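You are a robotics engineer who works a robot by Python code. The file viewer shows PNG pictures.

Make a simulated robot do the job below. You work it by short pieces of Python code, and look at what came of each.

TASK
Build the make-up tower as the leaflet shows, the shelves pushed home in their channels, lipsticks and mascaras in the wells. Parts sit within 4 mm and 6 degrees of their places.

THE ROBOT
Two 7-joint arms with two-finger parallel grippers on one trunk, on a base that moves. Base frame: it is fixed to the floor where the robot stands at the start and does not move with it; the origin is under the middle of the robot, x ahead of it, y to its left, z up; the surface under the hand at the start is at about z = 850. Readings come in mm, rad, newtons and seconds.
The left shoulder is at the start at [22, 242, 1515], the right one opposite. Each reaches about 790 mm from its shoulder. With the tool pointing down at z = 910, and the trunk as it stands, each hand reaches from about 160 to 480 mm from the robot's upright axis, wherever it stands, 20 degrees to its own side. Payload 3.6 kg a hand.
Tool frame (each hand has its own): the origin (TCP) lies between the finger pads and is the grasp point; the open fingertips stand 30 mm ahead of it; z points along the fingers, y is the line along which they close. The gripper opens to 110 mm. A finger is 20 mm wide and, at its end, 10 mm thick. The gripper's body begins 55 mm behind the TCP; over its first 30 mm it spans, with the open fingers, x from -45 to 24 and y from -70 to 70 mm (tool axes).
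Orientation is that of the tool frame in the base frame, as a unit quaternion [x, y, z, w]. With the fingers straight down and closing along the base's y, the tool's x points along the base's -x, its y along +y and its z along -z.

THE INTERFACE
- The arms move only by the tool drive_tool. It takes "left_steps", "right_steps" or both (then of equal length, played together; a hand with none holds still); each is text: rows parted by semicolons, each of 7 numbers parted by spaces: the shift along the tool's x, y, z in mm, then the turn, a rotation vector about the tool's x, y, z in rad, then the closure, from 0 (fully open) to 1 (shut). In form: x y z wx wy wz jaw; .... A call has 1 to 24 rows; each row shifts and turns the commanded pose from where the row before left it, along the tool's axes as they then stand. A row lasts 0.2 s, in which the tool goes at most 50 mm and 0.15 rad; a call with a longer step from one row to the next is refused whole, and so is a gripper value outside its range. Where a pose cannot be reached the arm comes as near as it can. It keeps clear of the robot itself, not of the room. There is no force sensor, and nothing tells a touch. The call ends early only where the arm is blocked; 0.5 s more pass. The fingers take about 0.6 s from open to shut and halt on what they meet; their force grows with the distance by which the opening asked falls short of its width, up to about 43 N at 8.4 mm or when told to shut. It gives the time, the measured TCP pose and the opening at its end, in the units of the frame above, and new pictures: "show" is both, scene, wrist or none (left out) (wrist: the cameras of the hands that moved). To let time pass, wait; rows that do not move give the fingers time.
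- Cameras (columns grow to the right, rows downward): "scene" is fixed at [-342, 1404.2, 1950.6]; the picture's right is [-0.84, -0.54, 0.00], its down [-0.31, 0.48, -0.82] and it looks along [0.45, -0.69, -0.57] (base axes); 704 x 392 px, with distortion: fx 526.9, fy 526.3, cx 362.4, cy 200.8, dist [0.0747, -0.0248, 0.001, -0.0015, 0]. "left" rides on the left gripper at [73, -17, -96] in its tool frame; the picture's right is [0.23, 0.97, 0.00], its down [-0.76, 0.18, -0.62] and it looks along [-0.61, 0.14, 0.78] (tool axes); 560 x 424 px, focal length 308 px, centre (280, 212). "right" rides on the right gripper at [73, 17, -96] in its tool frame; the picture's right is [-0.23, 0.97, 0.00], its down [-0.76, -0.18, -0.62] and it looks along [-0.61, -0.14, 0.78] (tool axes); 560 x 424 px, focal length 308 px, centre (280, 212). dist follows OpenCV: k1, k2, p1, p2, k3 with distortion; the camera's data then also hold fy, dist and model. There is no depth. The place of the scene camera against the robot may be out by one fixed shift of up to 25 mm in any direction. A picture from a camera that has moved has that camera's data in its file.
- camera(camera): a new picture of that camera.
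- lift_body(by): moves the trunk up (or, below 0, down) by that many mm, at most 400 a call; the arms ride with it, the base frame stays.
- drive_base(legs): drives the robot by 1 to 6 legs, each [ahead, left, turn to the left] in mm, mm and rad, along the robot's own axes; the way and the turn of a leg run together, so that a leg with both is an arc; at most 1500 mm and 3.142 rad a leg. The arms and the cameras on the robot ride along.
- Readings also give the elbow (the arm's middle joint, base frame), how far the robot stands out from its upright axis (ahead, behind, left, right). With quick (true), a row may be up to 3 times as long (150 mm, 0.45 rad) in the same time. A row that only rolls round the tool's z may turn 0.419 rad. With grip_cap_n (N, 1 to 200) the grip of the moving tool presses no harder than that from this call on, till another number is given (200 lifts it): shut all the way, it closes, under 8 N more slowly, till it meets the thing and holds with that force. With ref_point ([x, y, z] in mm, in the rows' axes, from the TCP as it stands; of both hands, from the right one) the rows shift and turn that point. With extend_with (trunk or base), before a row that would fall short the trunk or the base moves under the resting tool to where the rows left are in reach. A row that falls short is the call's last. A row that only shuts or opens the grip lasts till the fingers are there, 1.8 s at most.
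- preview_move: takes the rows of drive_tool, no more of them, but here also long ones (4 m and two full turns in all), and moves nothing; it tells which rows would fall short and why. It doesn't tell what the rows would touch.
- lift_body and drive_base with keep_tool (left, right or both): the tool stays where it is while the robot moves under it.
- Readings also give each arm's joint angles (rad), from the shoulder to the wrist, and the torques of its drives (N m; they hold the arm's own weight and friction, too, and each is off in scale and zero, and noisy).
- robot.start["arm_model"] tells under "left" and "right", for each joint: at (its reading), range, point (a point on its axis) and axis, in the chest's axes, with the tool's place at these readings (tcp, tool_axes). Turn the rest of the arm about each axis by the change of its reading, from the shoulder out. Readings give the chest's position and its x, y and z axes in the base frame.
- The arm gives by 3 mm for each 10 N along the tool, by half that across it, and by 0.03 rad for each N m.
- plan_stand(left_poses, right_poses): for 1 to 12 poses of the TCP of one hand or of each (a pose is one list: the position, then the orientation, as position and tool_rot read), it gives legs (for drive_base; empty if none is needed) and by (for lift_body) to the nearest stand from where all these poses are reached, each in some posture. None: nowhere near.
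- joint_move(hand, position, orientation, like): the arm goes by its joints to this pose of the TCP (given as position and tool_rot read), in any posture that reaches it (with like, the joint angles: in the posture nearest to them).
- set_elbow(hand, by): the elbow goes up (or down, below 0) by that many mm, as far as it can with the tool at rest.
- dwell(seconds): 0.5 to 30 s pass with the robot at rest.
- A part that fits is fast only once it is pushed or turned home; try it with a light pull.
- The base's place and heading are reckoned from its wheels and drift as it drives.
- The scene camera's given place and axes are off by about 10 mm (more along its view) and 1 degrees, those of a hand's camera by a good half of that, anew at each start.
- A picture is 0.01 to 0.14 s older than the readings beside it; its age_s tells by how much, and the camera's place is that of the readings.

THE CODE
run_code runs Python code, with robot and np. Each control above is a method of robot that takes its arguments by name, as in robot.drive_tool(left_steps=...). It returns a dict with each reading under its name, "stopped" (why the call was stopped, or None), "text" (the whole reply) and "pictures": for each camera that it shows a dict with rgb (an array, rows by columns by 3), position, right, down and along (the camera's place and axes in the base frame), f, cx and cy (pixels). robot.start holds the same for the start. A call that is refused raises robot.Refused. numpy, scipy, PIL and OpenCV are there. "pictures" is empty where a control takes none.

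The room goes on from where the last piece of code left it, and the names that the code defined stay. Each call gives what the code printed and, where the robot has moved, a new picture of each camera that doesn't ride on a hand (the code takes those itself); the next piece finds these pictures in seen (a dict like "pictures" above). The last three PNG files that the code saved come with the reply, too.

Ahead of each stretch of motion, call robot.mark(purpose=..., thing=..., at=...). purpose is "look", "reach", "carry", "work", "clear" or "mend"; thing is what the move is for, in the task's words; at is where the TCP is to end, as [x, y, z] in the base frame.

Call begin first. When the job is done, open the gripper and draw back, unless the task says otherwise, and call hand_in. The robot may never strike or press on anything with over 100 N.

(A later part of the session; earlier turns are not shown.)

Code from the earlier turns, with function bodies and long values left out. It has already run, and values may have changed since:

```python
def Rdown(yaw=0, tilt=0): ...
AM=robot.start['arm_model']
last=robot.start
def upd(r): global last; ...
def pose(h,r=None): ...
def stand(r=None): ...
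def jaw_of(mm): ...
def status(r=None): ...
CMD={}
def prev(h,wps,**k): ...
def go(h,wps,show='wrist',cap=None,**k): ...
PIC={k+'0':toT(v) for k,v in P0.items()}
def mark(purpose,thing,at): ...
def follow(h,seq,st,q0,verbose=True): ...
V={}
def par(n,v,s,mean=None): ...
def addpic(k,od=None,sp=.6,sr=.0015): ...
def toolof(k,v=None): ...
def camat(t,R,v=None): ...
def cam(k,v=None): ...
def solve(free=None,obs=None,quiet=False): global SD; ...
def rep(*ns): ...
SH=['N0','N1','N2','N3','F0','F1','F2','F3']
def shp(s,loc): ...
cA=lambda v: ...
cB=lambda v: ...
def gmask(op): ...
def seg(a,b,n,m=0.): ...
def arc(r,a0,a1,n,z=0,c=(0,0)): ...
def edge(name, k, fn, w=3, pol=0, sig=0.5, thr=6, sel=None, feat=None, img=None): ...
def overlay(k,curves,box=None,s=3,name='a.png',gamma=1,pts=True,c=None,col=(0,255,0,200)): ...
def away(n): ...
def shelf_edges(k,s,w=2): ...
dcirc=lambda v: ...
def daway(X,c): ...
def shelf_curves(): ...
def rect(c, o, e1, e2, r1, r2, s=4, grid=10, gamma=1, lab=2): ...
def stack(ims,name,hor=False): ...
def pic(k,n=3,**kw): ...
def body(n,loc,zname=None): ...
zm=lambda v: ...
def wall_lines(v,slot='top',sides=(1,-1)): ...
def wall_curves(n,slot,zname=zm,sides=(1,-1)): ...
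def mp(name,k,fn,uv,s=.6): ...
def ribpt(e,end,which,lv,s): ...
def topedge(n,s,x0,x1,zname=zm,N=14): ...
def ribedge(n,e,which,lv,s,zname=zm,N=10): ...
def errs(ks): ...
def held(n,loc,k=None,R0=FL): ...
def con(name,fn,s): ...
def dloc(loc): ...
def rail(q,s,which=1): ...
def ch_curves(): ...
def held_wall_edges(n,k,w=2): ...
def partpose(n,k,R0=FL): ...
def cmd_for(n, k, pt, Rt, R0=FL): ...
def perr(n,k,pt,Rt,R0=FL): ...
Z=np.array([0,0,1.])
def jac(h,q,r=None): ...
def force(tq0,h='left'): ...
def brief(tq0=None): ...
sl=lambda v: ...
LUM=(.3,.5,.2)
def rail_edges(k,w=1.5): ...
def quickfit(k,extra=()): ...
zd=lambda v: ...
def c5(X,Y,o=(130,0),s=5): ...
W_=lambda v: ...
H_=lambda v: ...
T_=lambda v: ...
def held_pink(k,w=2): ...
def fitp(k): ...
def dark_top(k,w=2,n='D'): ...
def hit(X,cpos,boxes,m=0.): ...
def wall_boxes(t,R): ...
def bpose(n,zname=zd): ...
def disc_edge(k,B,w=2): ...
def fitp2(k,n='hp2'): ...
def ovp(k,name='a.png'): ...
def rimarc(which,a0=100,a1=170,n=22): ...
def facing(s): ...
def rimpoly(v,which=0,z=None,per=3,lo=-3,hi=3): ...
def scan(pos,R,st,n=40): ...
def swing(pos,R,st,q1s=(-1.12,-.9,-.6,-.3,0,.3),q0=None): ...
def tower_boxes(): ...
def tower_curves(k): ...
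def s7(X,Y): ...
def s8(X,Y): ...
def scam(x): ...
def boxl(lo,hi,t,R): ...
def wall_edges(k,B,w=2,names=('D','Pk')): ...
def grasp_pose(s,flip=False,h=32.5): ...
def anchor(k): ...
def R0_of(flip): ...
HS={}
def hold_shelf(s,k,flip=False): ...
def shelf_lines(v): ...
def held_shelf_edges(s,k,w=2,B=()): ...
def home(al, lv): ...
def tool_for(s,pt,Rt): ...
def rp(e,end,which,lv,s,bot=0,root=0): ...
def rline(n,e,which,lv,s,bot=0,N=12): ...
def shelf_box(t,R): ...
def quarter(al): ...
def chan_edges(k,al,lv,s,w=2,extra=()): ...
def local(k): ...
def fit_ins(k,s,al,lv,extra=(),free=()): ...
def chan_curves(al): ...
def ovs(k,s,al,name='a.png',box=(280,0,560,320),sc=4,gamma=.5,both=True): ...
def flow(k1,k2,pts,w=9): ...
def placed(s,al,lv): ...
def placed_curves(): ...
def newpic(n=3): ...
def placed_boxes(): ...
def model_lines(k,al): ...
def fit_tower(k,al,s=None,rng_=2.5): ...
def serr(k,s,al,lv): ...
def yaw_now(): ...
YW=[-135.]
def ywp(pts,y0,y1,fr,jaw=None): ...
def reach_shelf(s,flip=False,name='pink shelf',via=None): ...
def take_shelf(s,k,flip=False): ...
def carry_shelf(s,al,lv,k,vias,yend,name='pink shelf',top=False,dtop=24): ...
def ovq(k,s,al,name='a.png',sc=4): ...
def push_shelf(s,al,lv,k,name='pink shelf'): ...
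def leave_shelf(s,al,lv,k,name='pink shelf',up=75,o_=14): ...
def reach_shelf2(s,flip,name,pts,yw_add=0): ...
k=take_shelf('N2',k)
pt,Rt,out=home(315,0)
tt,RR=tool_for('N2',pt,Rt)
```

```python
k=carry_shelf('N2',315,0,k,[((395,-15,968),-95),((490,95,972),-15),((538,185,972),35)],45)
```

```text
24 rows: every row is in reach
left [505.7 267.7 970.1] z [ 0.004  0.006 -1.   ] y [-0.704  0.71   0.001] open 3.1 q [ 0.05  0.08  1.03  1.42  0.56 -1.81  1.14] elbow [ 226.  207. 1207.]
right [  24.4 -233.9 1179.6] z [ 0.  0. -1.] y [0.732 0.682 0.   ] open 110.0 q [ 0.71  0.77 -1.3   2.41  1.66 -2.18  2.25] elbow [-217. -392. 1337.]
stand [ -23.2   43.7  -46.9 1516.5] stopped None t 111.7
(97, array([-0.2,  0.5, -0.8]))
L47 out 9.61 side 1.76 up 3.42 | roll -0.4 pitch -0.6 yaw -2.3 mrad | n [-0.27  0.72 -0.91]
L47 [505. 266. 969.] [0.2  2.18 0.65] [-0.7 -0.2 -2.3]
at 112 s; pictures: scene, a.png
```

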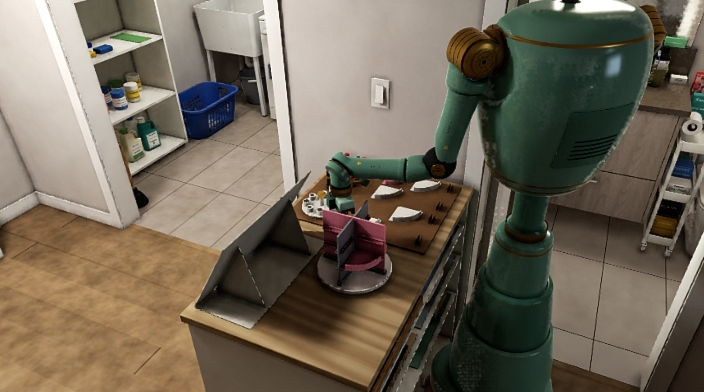

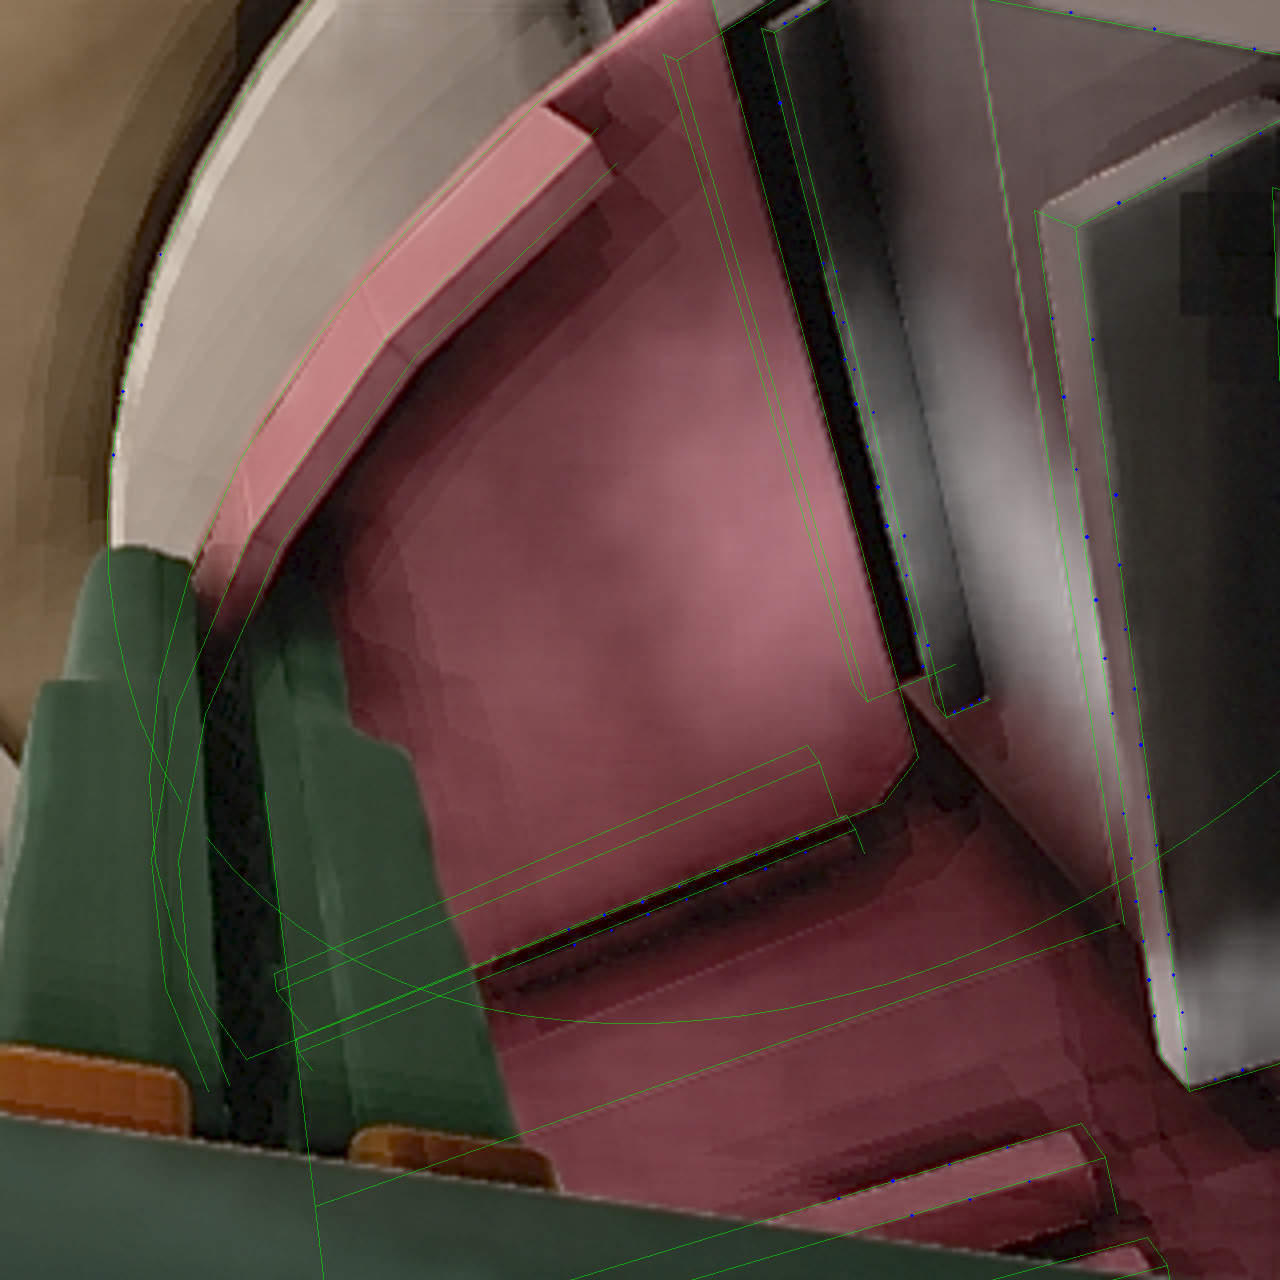

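```python
k=push_shelf('N2',315,0,k)
```

```text
at [497.2 272.2 966.7] lag [ 0.2 -1.9  1.5] open 3.1 F [-3.2 -0.9  1.5] None
(126, array([ 0.1,  1.5, -0.2]))
L48 out -0.18 side 0.33 up 1.01 | roll -0.0 pitch -1.9 yaw 5.5 mrad | n [0.26 1.27 0.29]
at 113 s; pictures: scene, a.png
```

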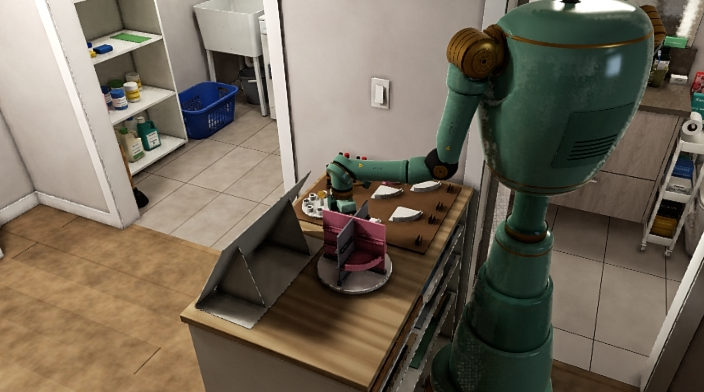

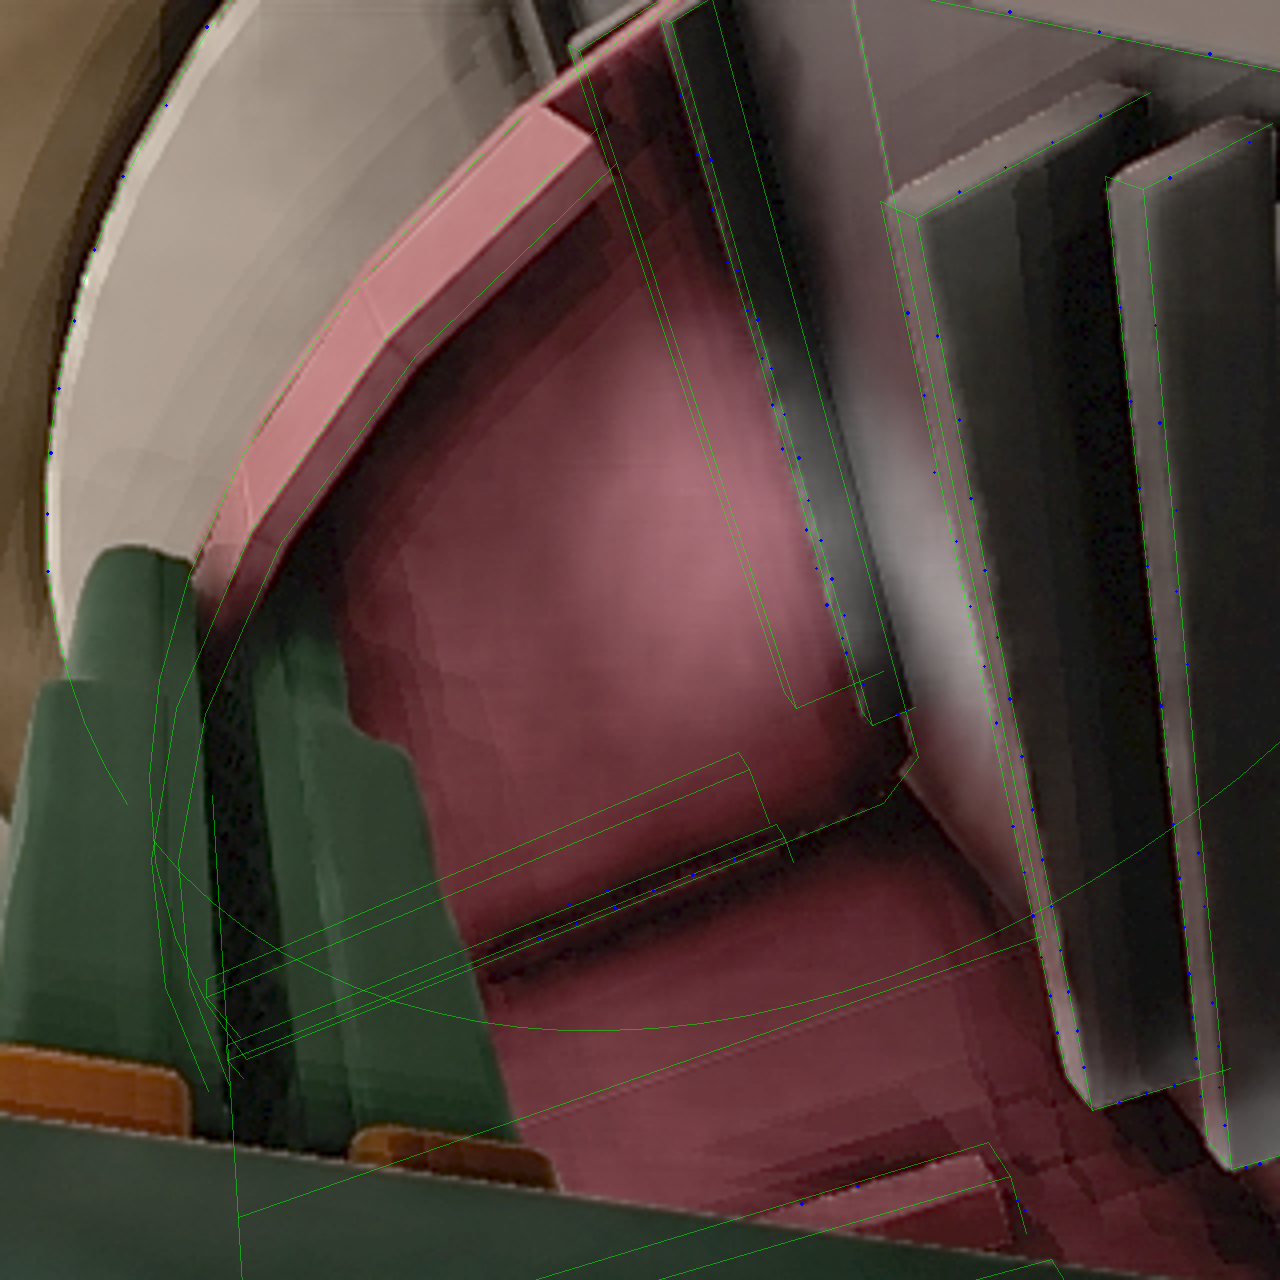

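```python
k=leave_shelf('N2',315,0,k,up=60,o_=20)
print(last['trunk travel left (down, up)'])
```

```text
(185, array([-0.5,  1.1, -0.2]))
n_L49 [-0.6045, 1.231, -0.2826, -0.0024, 0.0008, -0.001] +- [0.102, 0.127, 0.156, 0.001, 0.001, 0.001]
left [ 511.   257.6 1025.8] z [ 0.004  0.006 -1.   ] y [-0.709  0.705  0.001] open 20.3 q [ 0.12  0.04  1.08  1.61  0.62 -2.09  1.23] elbow [ 230.  180. 1208.]
right [  24.3 -234.1 1179.5] z [ 0.  0. -1.] y [0.73  0.683 0.   ] open 110.0 q [ 0.71  0.77 -1.3   2.41  1.66 -2.18  2.25] elbow [-217. -393. 1333.]
stand [ -23.2   43.7  -46.9 1516.3] stopped None t 114.9
[-629.0, 134.0]
at 115 s; pictures: scene, a.png
```

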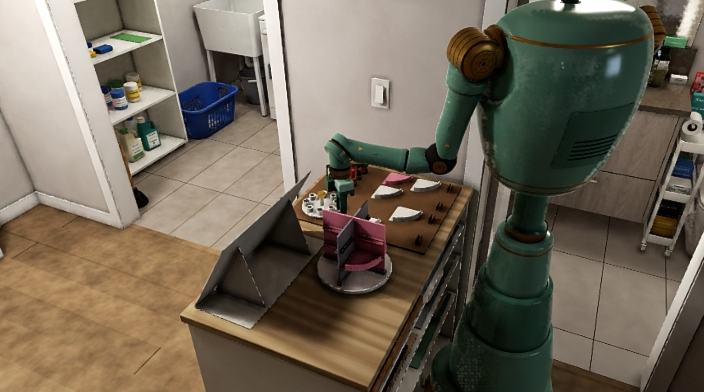

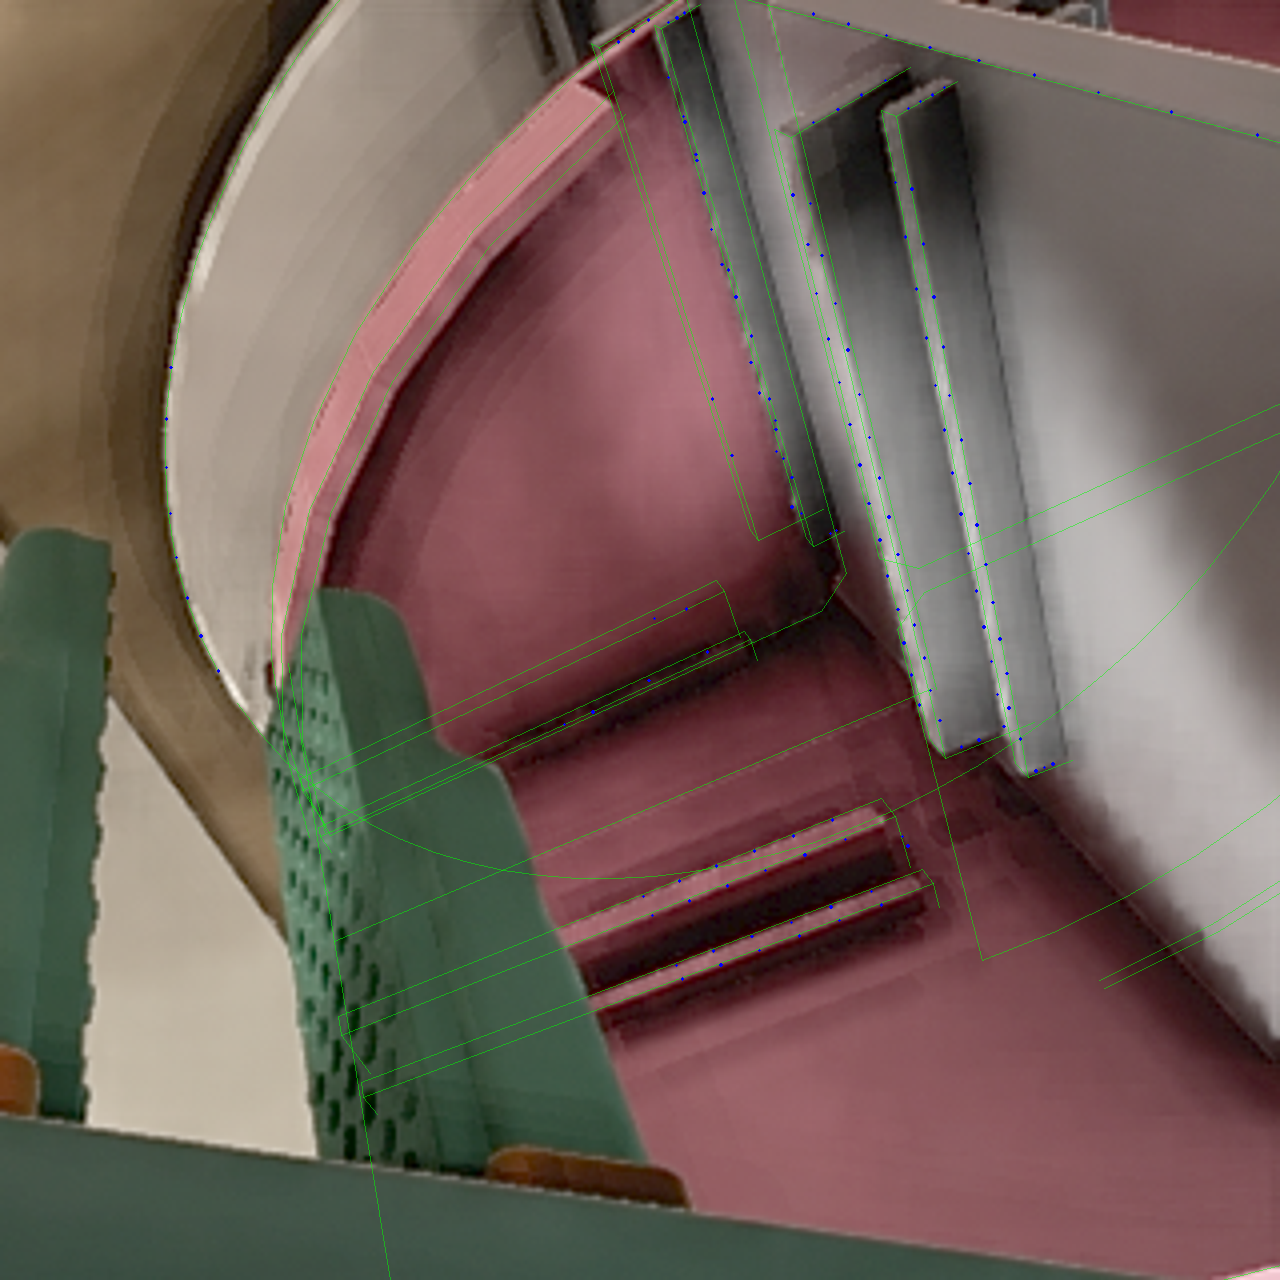

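```python
st0=np.array(stand()); q0=np.array(last['left_joint angles'])
print(np.array(AM['left']['range']).round(2).tolist())
for zc in (1446,):
    st=np.r_[st0[:3],zc]; print(zc)
    g=grasp_pose('F3')[0]
    seq=[('now',(511,257,1026),45,0),('via',(490,60,1000),-40,0),('F3up',g+[0,0,38],-135,0),('F3',g,-135,0),('v1',(470,-60,1000),-75,0),('v2',(480,130,1110),15,0),('v3',(500,300,1112),100,0),('FLup',(512,423,1112),135,0),('FL',(497,408,966),135,0),('FLup',(505,416,1112),135,0),
      ('F0up',(478,146,1000),45,0),('F0',(478,146,892),45,0),('up',(490,130,1115),30,0),('FLup',(512,423,1115),-45,0),('FL',(497,408,1026),-45,0),('up',(497,408,1112),-45,0),
      ('N1up',(361,42,1000),45,0),('N1',(361,42,892),45,0),('up',(330,200,1112),-45,0),('NLup',(347,423,1112),-135,0),('NL',(362,408,1026),-135,0),('up',(362,408,1112),-135,0)]
    follow('left',seq,st,q0)
```

```text
[[-1.15, 2.97], [-0.4, 2.57], [-2.57, 2.57], [0.03, 2.51], [-2.86, 2.86], [-2.86, 2.86], [-3.0, 3.0]]
1446
via      0.0 [ 0.12  0.01  0.46  1.73  0.82 -2.34  0.51] elb [ 222.  158. 1140.]
F3up     0.0 [ 0.61  0.08 -0.31  0.78  0.73 -1.63 -0.89] elb [ 315.   57. 1207.]
F3       0.0 [ 0.73  0.03 -0.37  0.41  0.67 -1.32 -1.04] elb [ 323.   26. 1233.]
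v1       0.0 [ 0.29 -0.1   0.27  1.54  0.63 -2.24  0.04] elb [ 227.   94. 1156.]
v2       0.0 [ 0.6  -0.33  1.1   2.09  0.33 -2.63  0.81] elb [ 236.    8. 1204.]
v3       0.0 [ 0.81  0.05  1.57  1.98  0.05 -2.4   1.56] elb [ 353.   61. 1233.]
FLup     0.0 [ 0.8   0.42  1.75  1.71 -0.07 -2.27  1.89] elb [ 410.  157. 1253.]
FL       0.0 [ 0.53  0.27  1.85  1.44  0.02 -1.87  1.89] elb [ 343.  165. 1189.]
FLup     0.0 [ 0.82  0.39  1.76  1.75 -0.09 -2.27  1.87] elb [ 409.  148. 1253.]
F0up     0.0 [ 0.44 -0.32  1.2   1.86  0.19 -2.11  1.09] elb [ 208.   42. 1176.]
F0       0.0 [ 0.28 -0.22  1.12  1.49  0.16 -1.7   1.08] elb [ 202.   92. 1152.]
up       0.0 [ 0.71 -0.34  1.19  2.06  0.13 -2.48  0.89] elb [ 250.  -11. 1224.]
FLup     0.0 [ 0.44  0.39  1.57  1.71  0.75 -2.81 -0.53] elb [ 354.  207. 1195.]
FL       0.0 [ 0.18  0.25  1.48  1.62  0.75 -2.4  -0.59] elb [ 280.  225. 1156.]
up       0.0 [ 0.48  0.32  1.59  1.8   0.69 -2.8  -0.59] elb [ 350.  184. 1192.]
N1up     39.3 [ 1.51 -0.35  2.52  2.   -0.77 -1.04 -0.01] elb [ 303.  -85. 1404.]
N1       20.9 [ 1.21 -0.35  2.52  1.64 -0.7  -0.81  0.02] elb [ 285.  -66. 1319.]
up       30.1 [ 1.31 -0.35  2.11  2.46 -0.49 -1.7  -1.67] elb [ 302.  -73. 1353.]
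NLup     0.0 [ 0.56  0.25  1.99  2.2   0.55 -2.81 -2.73] elb [ 342.  156. 1190.]
NL       0.0 [ 0.37  0.03  1.92  2.02  0.55 -2.42 -2.68] elb [ 263.  144. 1152.]
up       0.0 [ 0.6   0.21  1.94  2.21  0.48 -2.76 -2.73] elb [ 344.  140. 1193.]
at 115 s; pictures: none, as the robot has not moved
```

```python
def fit_mat(k,s):
    rest=[q for q in SH if q not in HS]
    for w in (6,2):
        for q in rest: shelf_edges(k,q,w)
        edge(s+'R',k,shp(s,rimpoly),w,pol=1,feat=LUM,sel=facing(s),thr=8)
        solve(['n_'+k],local(k),quiet=True)
    errs([k]); rep('n_'+k)
    overlay(k,[shp(q,lambda v,l=l:l)(V) for q in rest for l in shelf_lines(V)],(100,0,560,320),2,'a.png')
g,yw=grasp_pose('F3'); j=jaw_of(22); dz=80
wp=[((520,170,1035),Rdown(25),j),((490,0,1025),Rdown(-60),j),(g+[0,0,38+dz],Rdown(yw),j)]
rr_=prev('left',wp+[(g+[0,0,dz],None,None)],blend=50)
if 'every row' in rr_['text']:
    mark('reach','pink shelf',g); go('left',wp,show=None,blend=50); YW[0]=yw; status()
    upd(robot.lift_body(by=-dz)); CMD.clear(); status(); print(last['chest axes'],last['chest position'])
    k=newpic(); fit_mat(k,'F3')
```

```text
24 rows: every row is in reach
left [ 474.7 -170.  1009.9] z [ 0.006  0.002 -1.   ] y [ 0.696 -0.718  0.003] open 22.0 q [ 0.59  0.1  -0.34  0.87  0.78 -1.7  -0.84] elbow [ 319.   65. 1271.]
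right [  24.3 -234.2 1179.5] z [ 0.  0. -1.] y [0.73  0.683 0.   ] open 110.0 q [ 0.71  0.77 -1.3   2.41  1.66 -2.18  2.25] elbow [-215. -395. 1335.]
stand [ -23.2   43.7  -46.9 1516.8] stopped None t 120.2
left [ 473.9 -170.4  928.7] z [ 0.006  0.002 -1.   ] y [ 0.697 -0.717  0.003] open 22.0 q [ 0.58  0.1  -0.32  0.9   0.77 -1.72 -0.83] elbow [ 316.   64. 1189.]
right [  24.  -231.8 1101.3] z [ 0.  0. -1.] y [0.732 0.682 0.   ] open 110.0 q [ 1.07  0.79 -1.67  2.42  1.58 -1.87  2.25] elbow [-185. -429. 1315.]
stand [ -23.2   43.7  -46.9 1436.1] stopped None t 121.8
[[0.7842, -0.6204, -0.0151], [0.6204, 0.7842, 0.0], [0.0118, -0.0093, 0.9999]] [-22.4, 34.7, 1436.1]
Traceback (most recent call last):
  File "code88", line 15, in <module>
    k=newpic(); fit_mat(k,'F3')
                ~~~~~~~^^^^^^^^
  File "code88", line 7, in fit_mat
    errs([k]); rep('n_'+k)
    ~~~~^^^^^
  File "code27", line 6, in errs
    t,R=toolof(k); c=PIC[k]['cmd']; print(k,c[0].round(),(t-c[0]).round(2),(1e3*Rot.from_matrix(R@c[1].T).as_rotvec()).round(1))
                                            ~^^^
TypeError: 'NoneType' object is not subscriptable
at 122 s; pictures: scene
```

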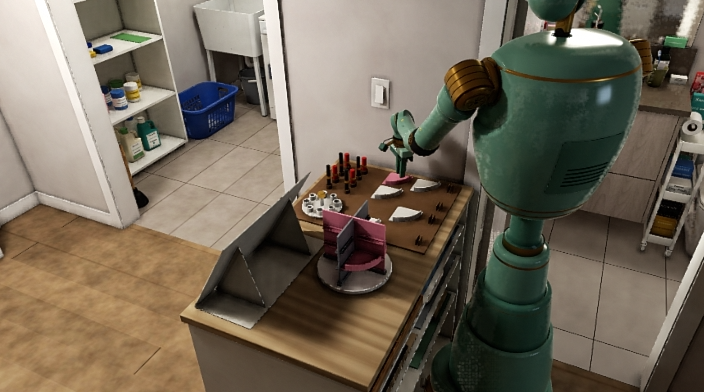

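```python
PIC[k]['cmd']=pose('left'); fit_mat(k,'F3')
```

```text
L50 [ 474. -170.  929.] [ 0.49  0.43 -0.09] [-0.5  0.8  0.2]
n_L50 [-0.1073, -0.2801, 0.1761, -0.0012, -0.0003, 0.0012] +- [0.127, 0.101, 0.263, 0.001, 0.001, 0.001]
at 122 s; pictures: a.png
```

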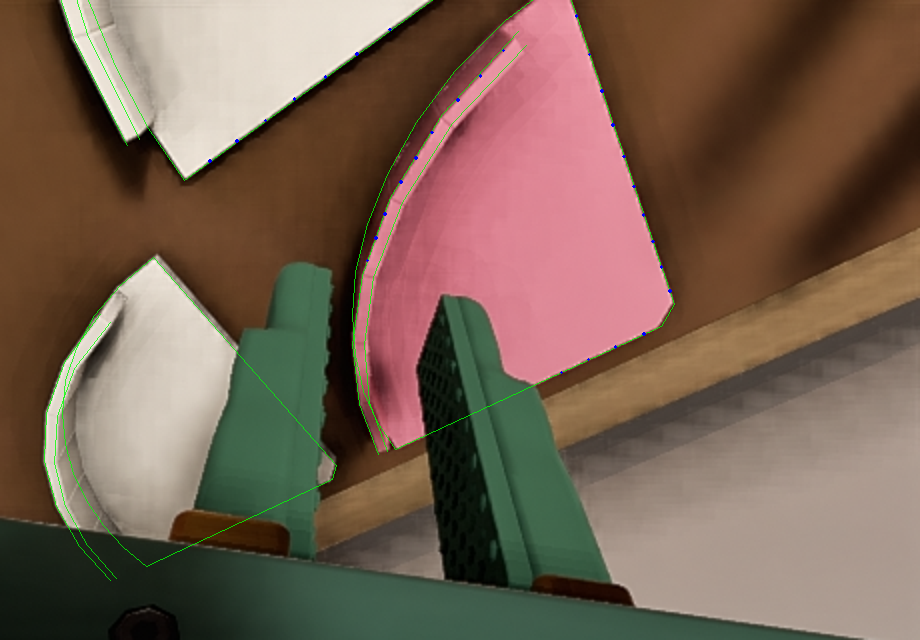

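```python
k=take_shelf('F3',k)
pt,Rt,out=home(45,0); tt,RR=tool_for('F3',pt,Rt); print(tt,out,RR[:,0],RR[:,1])
for o_ in (0,11,20,24):
    cs=np.array([tt+o_*out+RR@[x,y,0] for x in (66,103) for y in (-31,-3)]); print(o_,cs[:,:2].round().tolist())
```

```text
at [ 475.1 -168.3  892.8] lag [1.1 1.  0.9] open 3.5 F None None
hF3 [-0.088, 92.198, 32.722, -0.004, 0.003, -0.009] +- [0.187, 0.28, 0.295, 0.005, 0.005, 0.002]
n_L51 [0.0012, 0.1377, -0.0219, 0.0, -0.0, -0.0001] +- [0.6, 0.113, 0.593, 0.001, 0.001, 0.001]
L51 [ 474. -169.  892.] [0.41 0.   0.59] [2.9 4.3 4.3]
[499.09231505 407.54855235 966.08851088] [0.71190906 0.70227166 0.        ] [ 0.69570476 -0.71832005 -0.00334532] [-0.71832744 -0.69569193 -0.0042937 ]
0 [[567.0, 382.0], [547.0, 362.0], [593.0, 355.0], [573.0, 336.0]]
11 [[575.0, 389.0], [555.0, 370.0], [601.0, 363.0], [581.0, 343.0]]
20 [[582.0, 396.0], [561.0, 376.0], [607.0, 369.0], [587.0, 350.0]]
24 [[584.0, 399.0], [564.0, 379.0], [610.0, 372.0], [590.0, 353.0]]
at 124 s; pictures: scene, b.png
```

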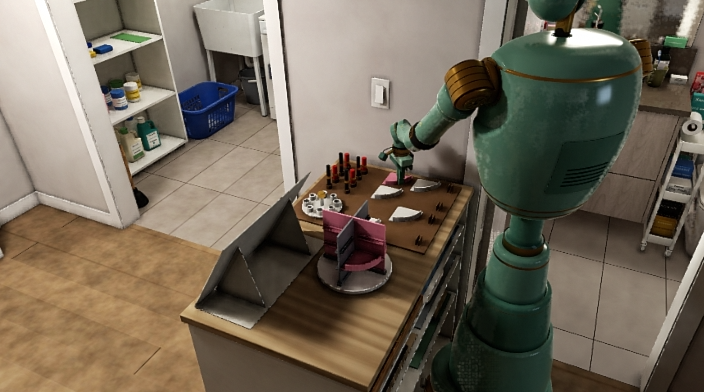

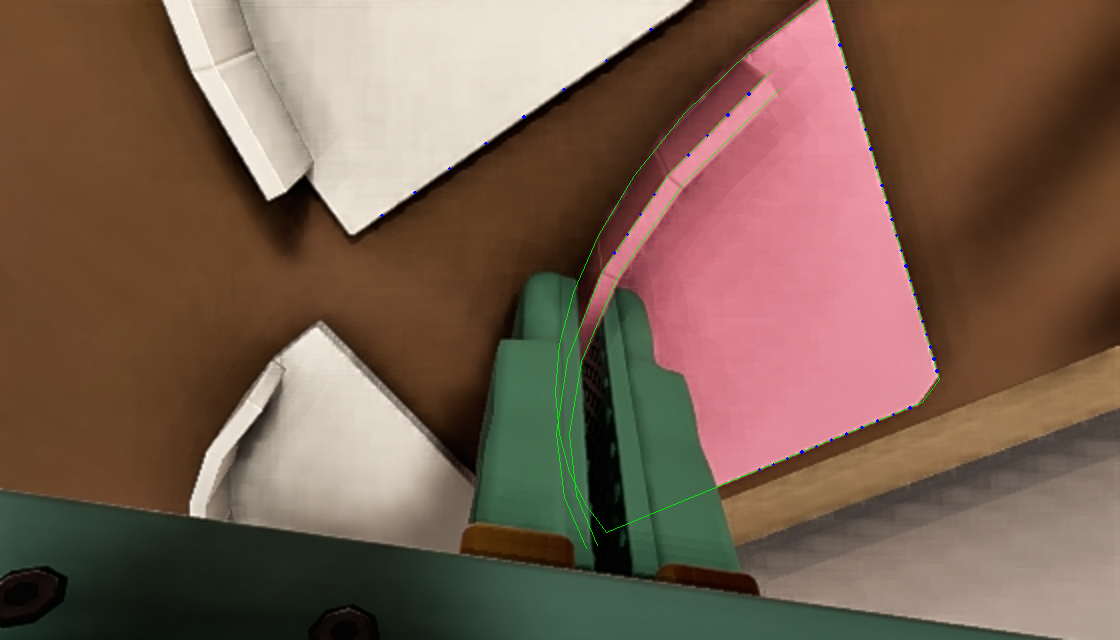

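```python
def lift_keep(by):
    c0=CMD.get('left'); p0,R0=pose('left'); upd(robot.lift_body(by=by)); p1,R1=pose('left'); CMD.clear()
    if c0 is not None: CMD['left']=(c0[0]+p1-p0,R1@R0.T@c0[1])
    print('lift',(p1-p0).round(1),last['stopped'])
s='F3'; al=45; lv=0
anchor(k); pt,Rt,out=home(al,lv); tt,RR=tool_for(s,pt,Rt)
mark('carry','pink shelf',tt); lift_keep(80); status()
wp=[(np.array(p_,float),Rdown(y),1) for p_,y in [((470,-70,1020),-80),((480,100,1105),10),((495,280,1114),85)]]
wp+=[(np.r_[(tt+21*out)[:2],1114],RR,1),(np.r_[(tt+20.5*out)[:2],1050],RR,1,30),(np.r_[(tt+20*out)[:2],1012],RR,1,16),(np.r_[(tt+15*out)[:2],990],RR,1,16),(tt+12*out+8*Z,RR,1,12),(tt+11*out+2.8*Z,RR,1,6)]
rr_=prev('left',wp+[(tt-2*out,RR,1)],blend=15)
```

```text
lift [-2.2 -1.8 80.4] None
left [ 472.9 -170.1  973.2] z [-0.008  0.004 -1.   ] y [ 0.701 -0.713 -0.008] open 3.5 q [ 0.65  0.04 -0.28  0.62  0.64 -1.48 -0.98] elbow [ 317.   46. 1281.]
right [  24.8 -233.8 1179.5] z [-0.001  0.003 -1.   ] y [0.732 0.682 0.001] open 110.0 q [ 1.22  0.78 -1.82  2.41  1.55 -1.73  2.24] elbow [-174. -439. 1424.]
stand [ -23.2   43.7  -46.9 1514.8] stopped None t 125.1
24 rows: every row is in reach
at 125 s; pictures: scene
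```

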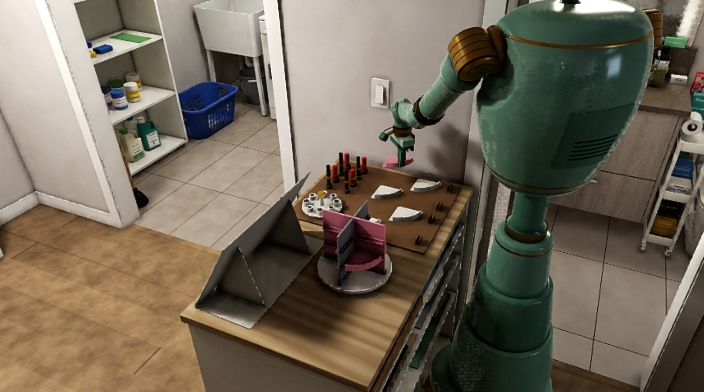

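```python
go('left',wp[:5],show=None,blend=30); YW[0]=135; status()
k=newpic(4); print(fit_tower(k,al,s)); serr(k,s,al,lv); errs([k]); ovq(k,s,al)
```

```text
left [ 515.7  423.2 1048.1] z [ 0.003  0.005 -1.   ] y [-0.719 -0.695 -0.006] open 3.4 q [ 0.25  0.3   1.58  1.38  0.44 -2.06  2.24] elbow [ 307.  224. 1236.]
right [  23.6 -233.9 1180.2] z [ 0.001  0.002 -1.   ] y [0.732 0.682 0.002] open 110.0 q [ 1.21  0.78 -1.83  2.41  1.55 -1.73  2.24] elbow [-174. -437. 1423.]
stand [ -23.2   43.7  -46.9 1516.9] stopped None t 133.2
(52, array([-0.8, -1.2, -0.2]))
L52 out 22.35 side -0.25 up 82.25 | roll -1.8 pitch -3.0 yaw -2.3 mrad | n [-0.75 -1.06 -0.03]
L52 [ 514.  422. 1050.] [ 1.45  1.02 -1.53] [ 0.8 -3.4 -2.3]
at 133 s; pictures: scene, a.png
```

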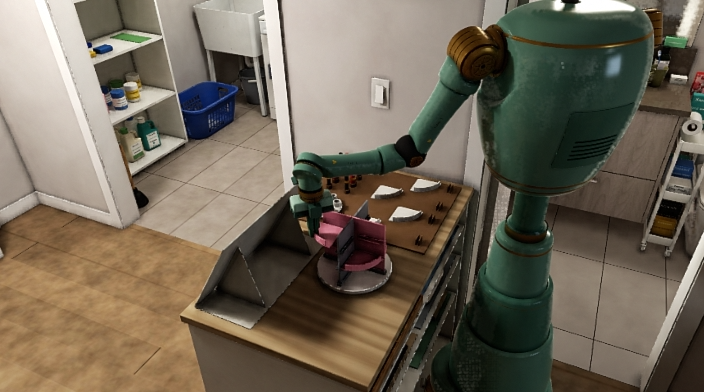

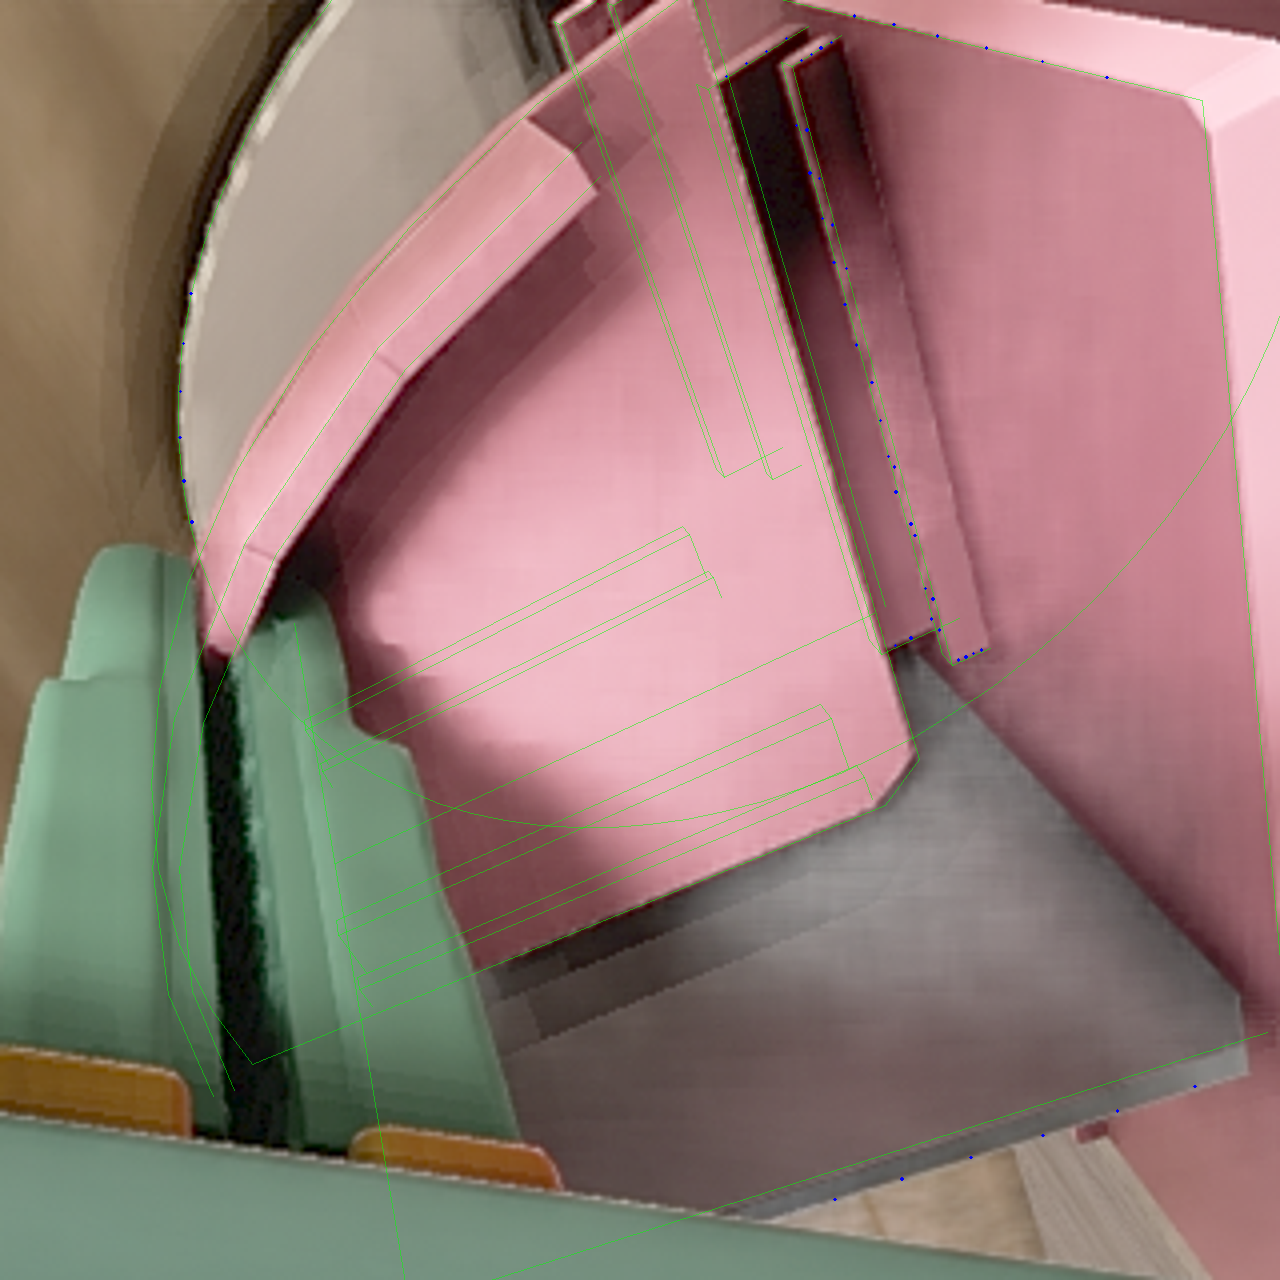

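```python
anchor(k); tq=np.array(last['left_joint torques'])
go('left',wp[5:],show=None,blend=8); brief(tq)
k=newpic(4); print(fit_tower(k,al,s)); serr(k,s,al,lv); errs([k]); ovq(k,s,al)
```

```text
at [507.3 415.5 968.8] lag [ 0.4  0.2 -0.1] open 3.4 F [-0.3  2.  -0.2] None
(98, array([-1.5, -1.2,  0.1]))
L53 out 10.48 side 0.46 up 2.47 | roll -2.0 pitch 1.6 yaw -3.7 mrad | n [-1.04 -1.07  0.5 ]
L53 [507. 415. 969.] [-0.59 -0.06 -0.4 ] [-2.6 -0.3 -3.7]
at 135 s; pictures: scene, a.png
```

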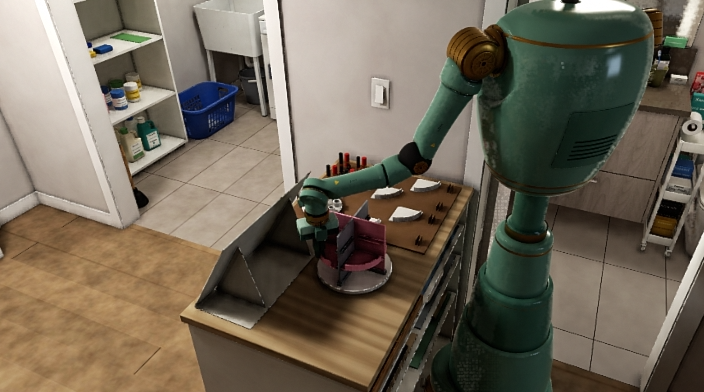

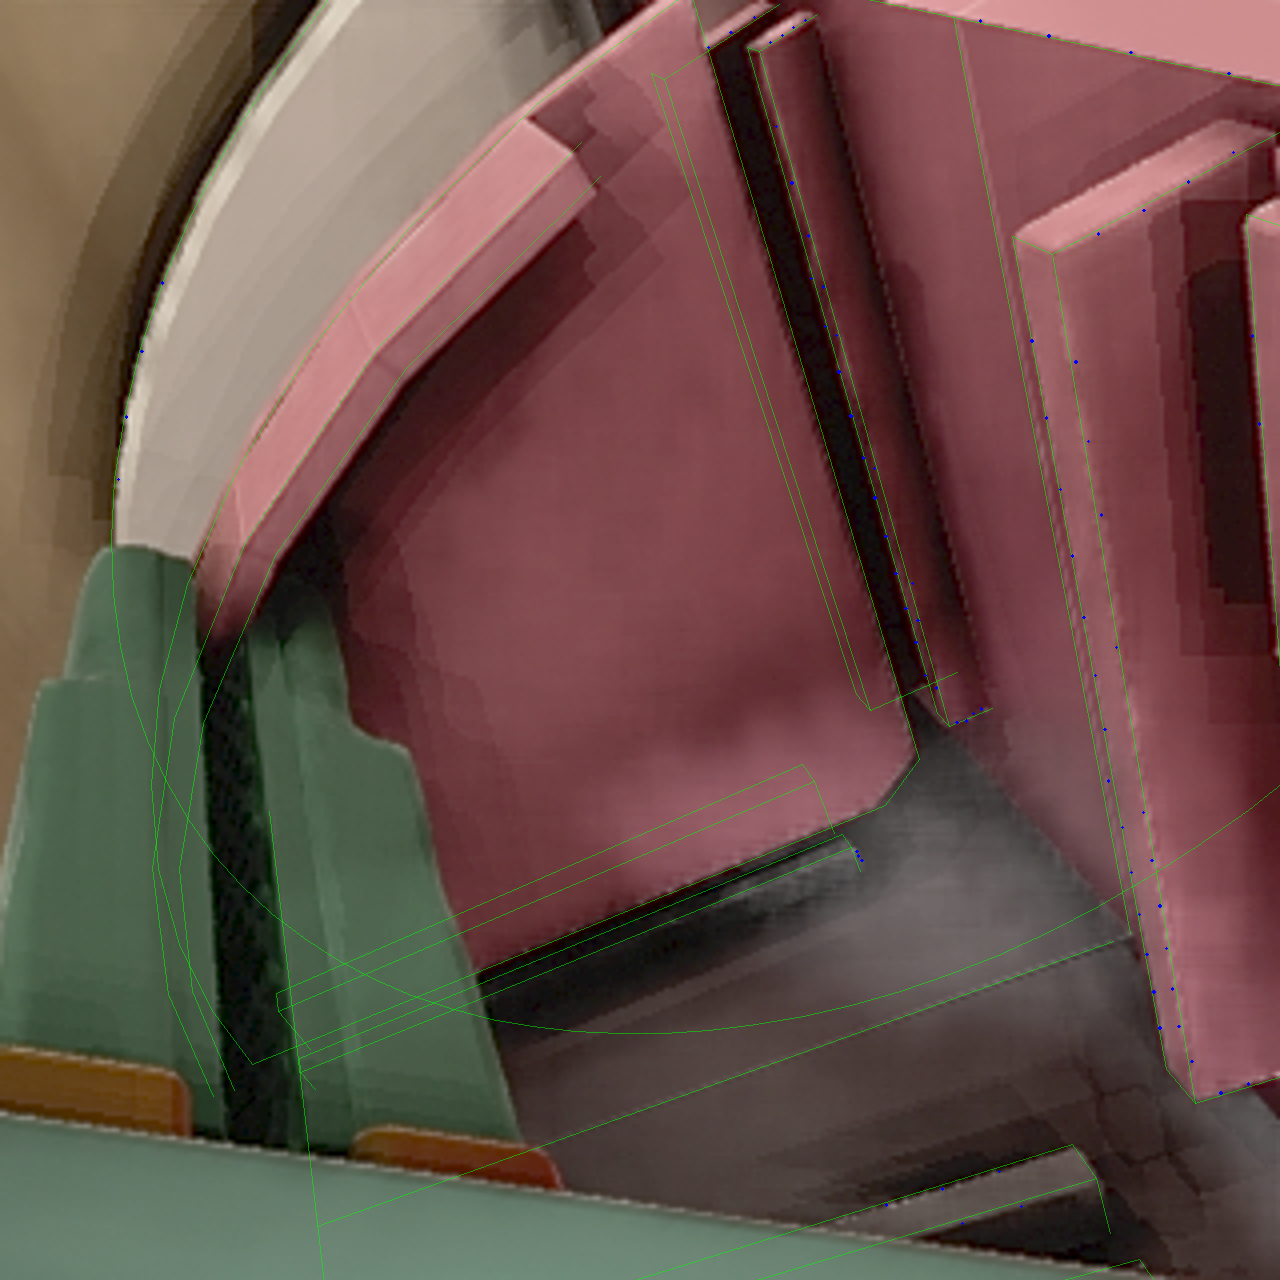

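```python
k=push_shelf('F3',45,0,k)
```

```text
at [499.5 408.8 967.1] lag [1.1 1.9 1.5] open 3.5 F [ 1.3  0.4 -3.4] None
(130, array([-1.5, -0.8, -0.5]))
L54 out 0.11 side 0.16 up 0.74 | roll -2.4 pitch 1.3 yaw -3.4 mrad | n [-0.76 -0.43  0.44]
at 136 s; pictures: scene, a.png
```

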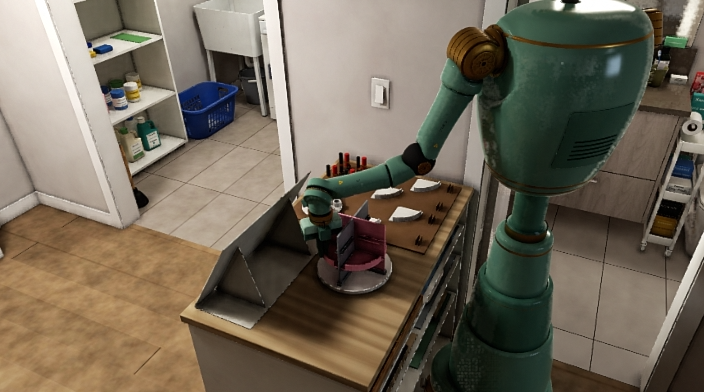

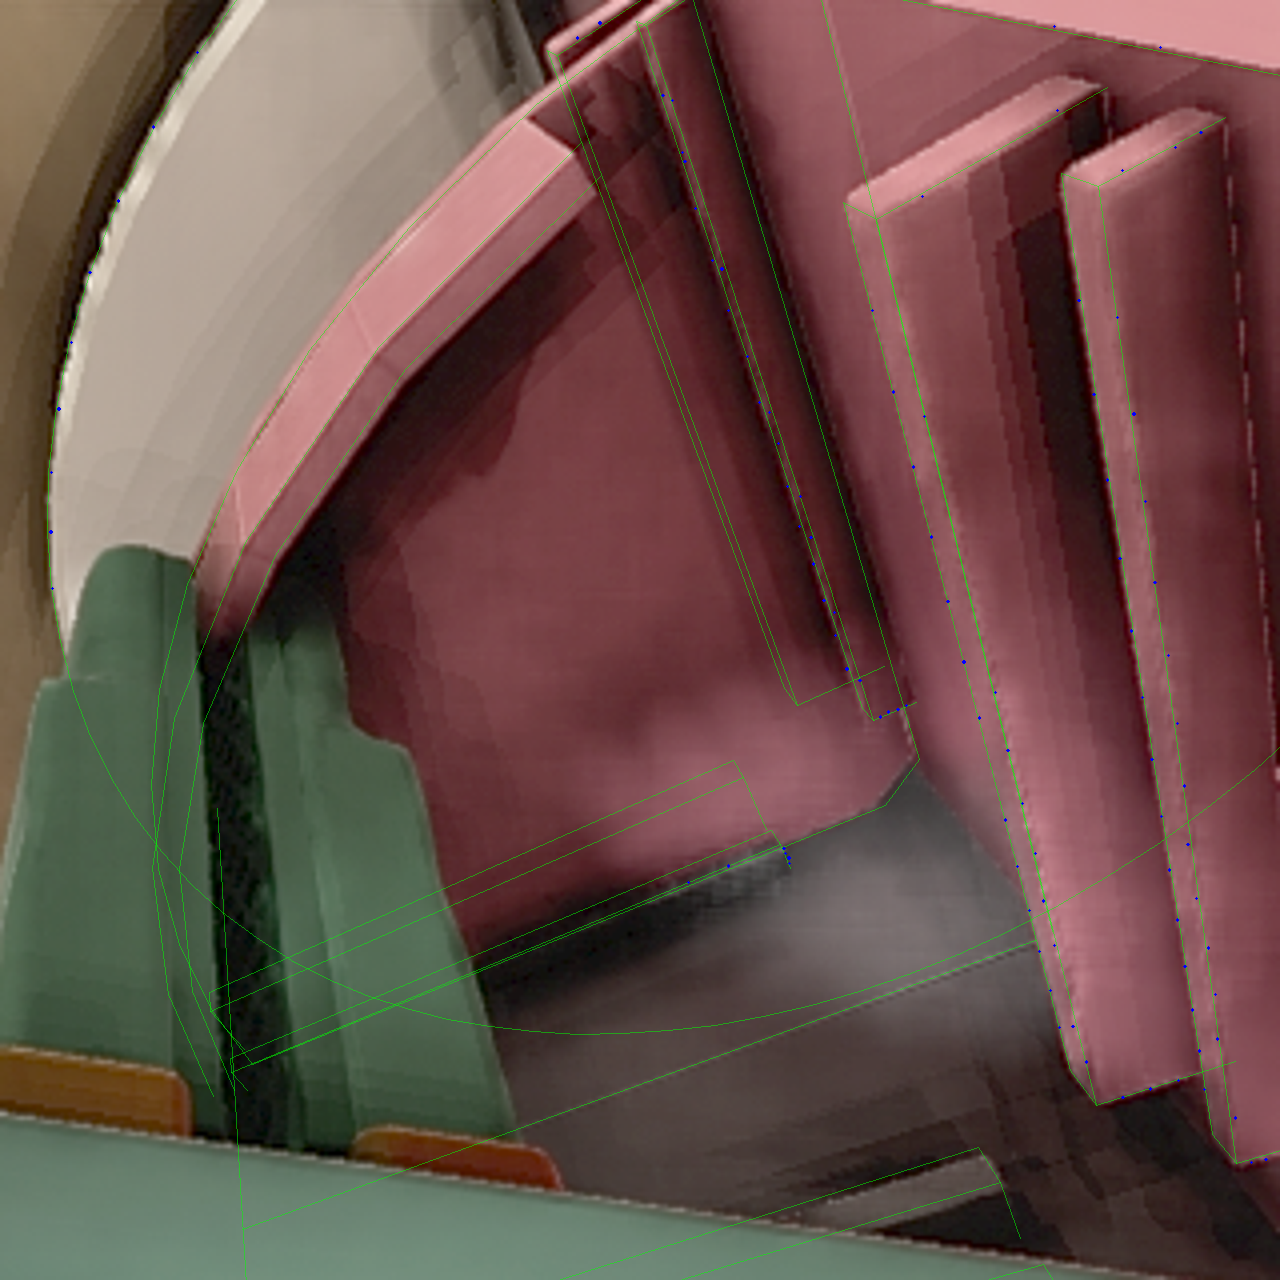

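```python
k=leave_shelf('F3',45,0,k,up=132,o_=5)
```

```text
(193, array([-0.5, -0.2, -0.5]))
n_L55 [-0.32, -0.6636, -0.6606, 0.0034, 0.0013, -0.0011] +- [0.285, 0.152, 0.25, 0.001, 0.001, 0.001]
left [ 503.4  412.9 1098.7] z [ 0.004  0.003 -1.   ] y [-0.714 -0.7   -0.004] open 20.4 q [ 0.36  0.27  1.62  1.6   0.46 -2.31  2.28] elbow [ 321.  195. 1244.]
right [  23.7 -233.9 1180.1] z [ 0.  0. -1.] y [0.73  0.683 0.   ] open 110.0 q [ 1.21  0.77 -1.83  2.41  1.55 -1.73  2.24] elbow [-174. -437. 1423.]
stand [ -23.2   43.7  -46.9 1516.7] stopped None t 138.3
at 138 s; pictures: scene, a.png
```

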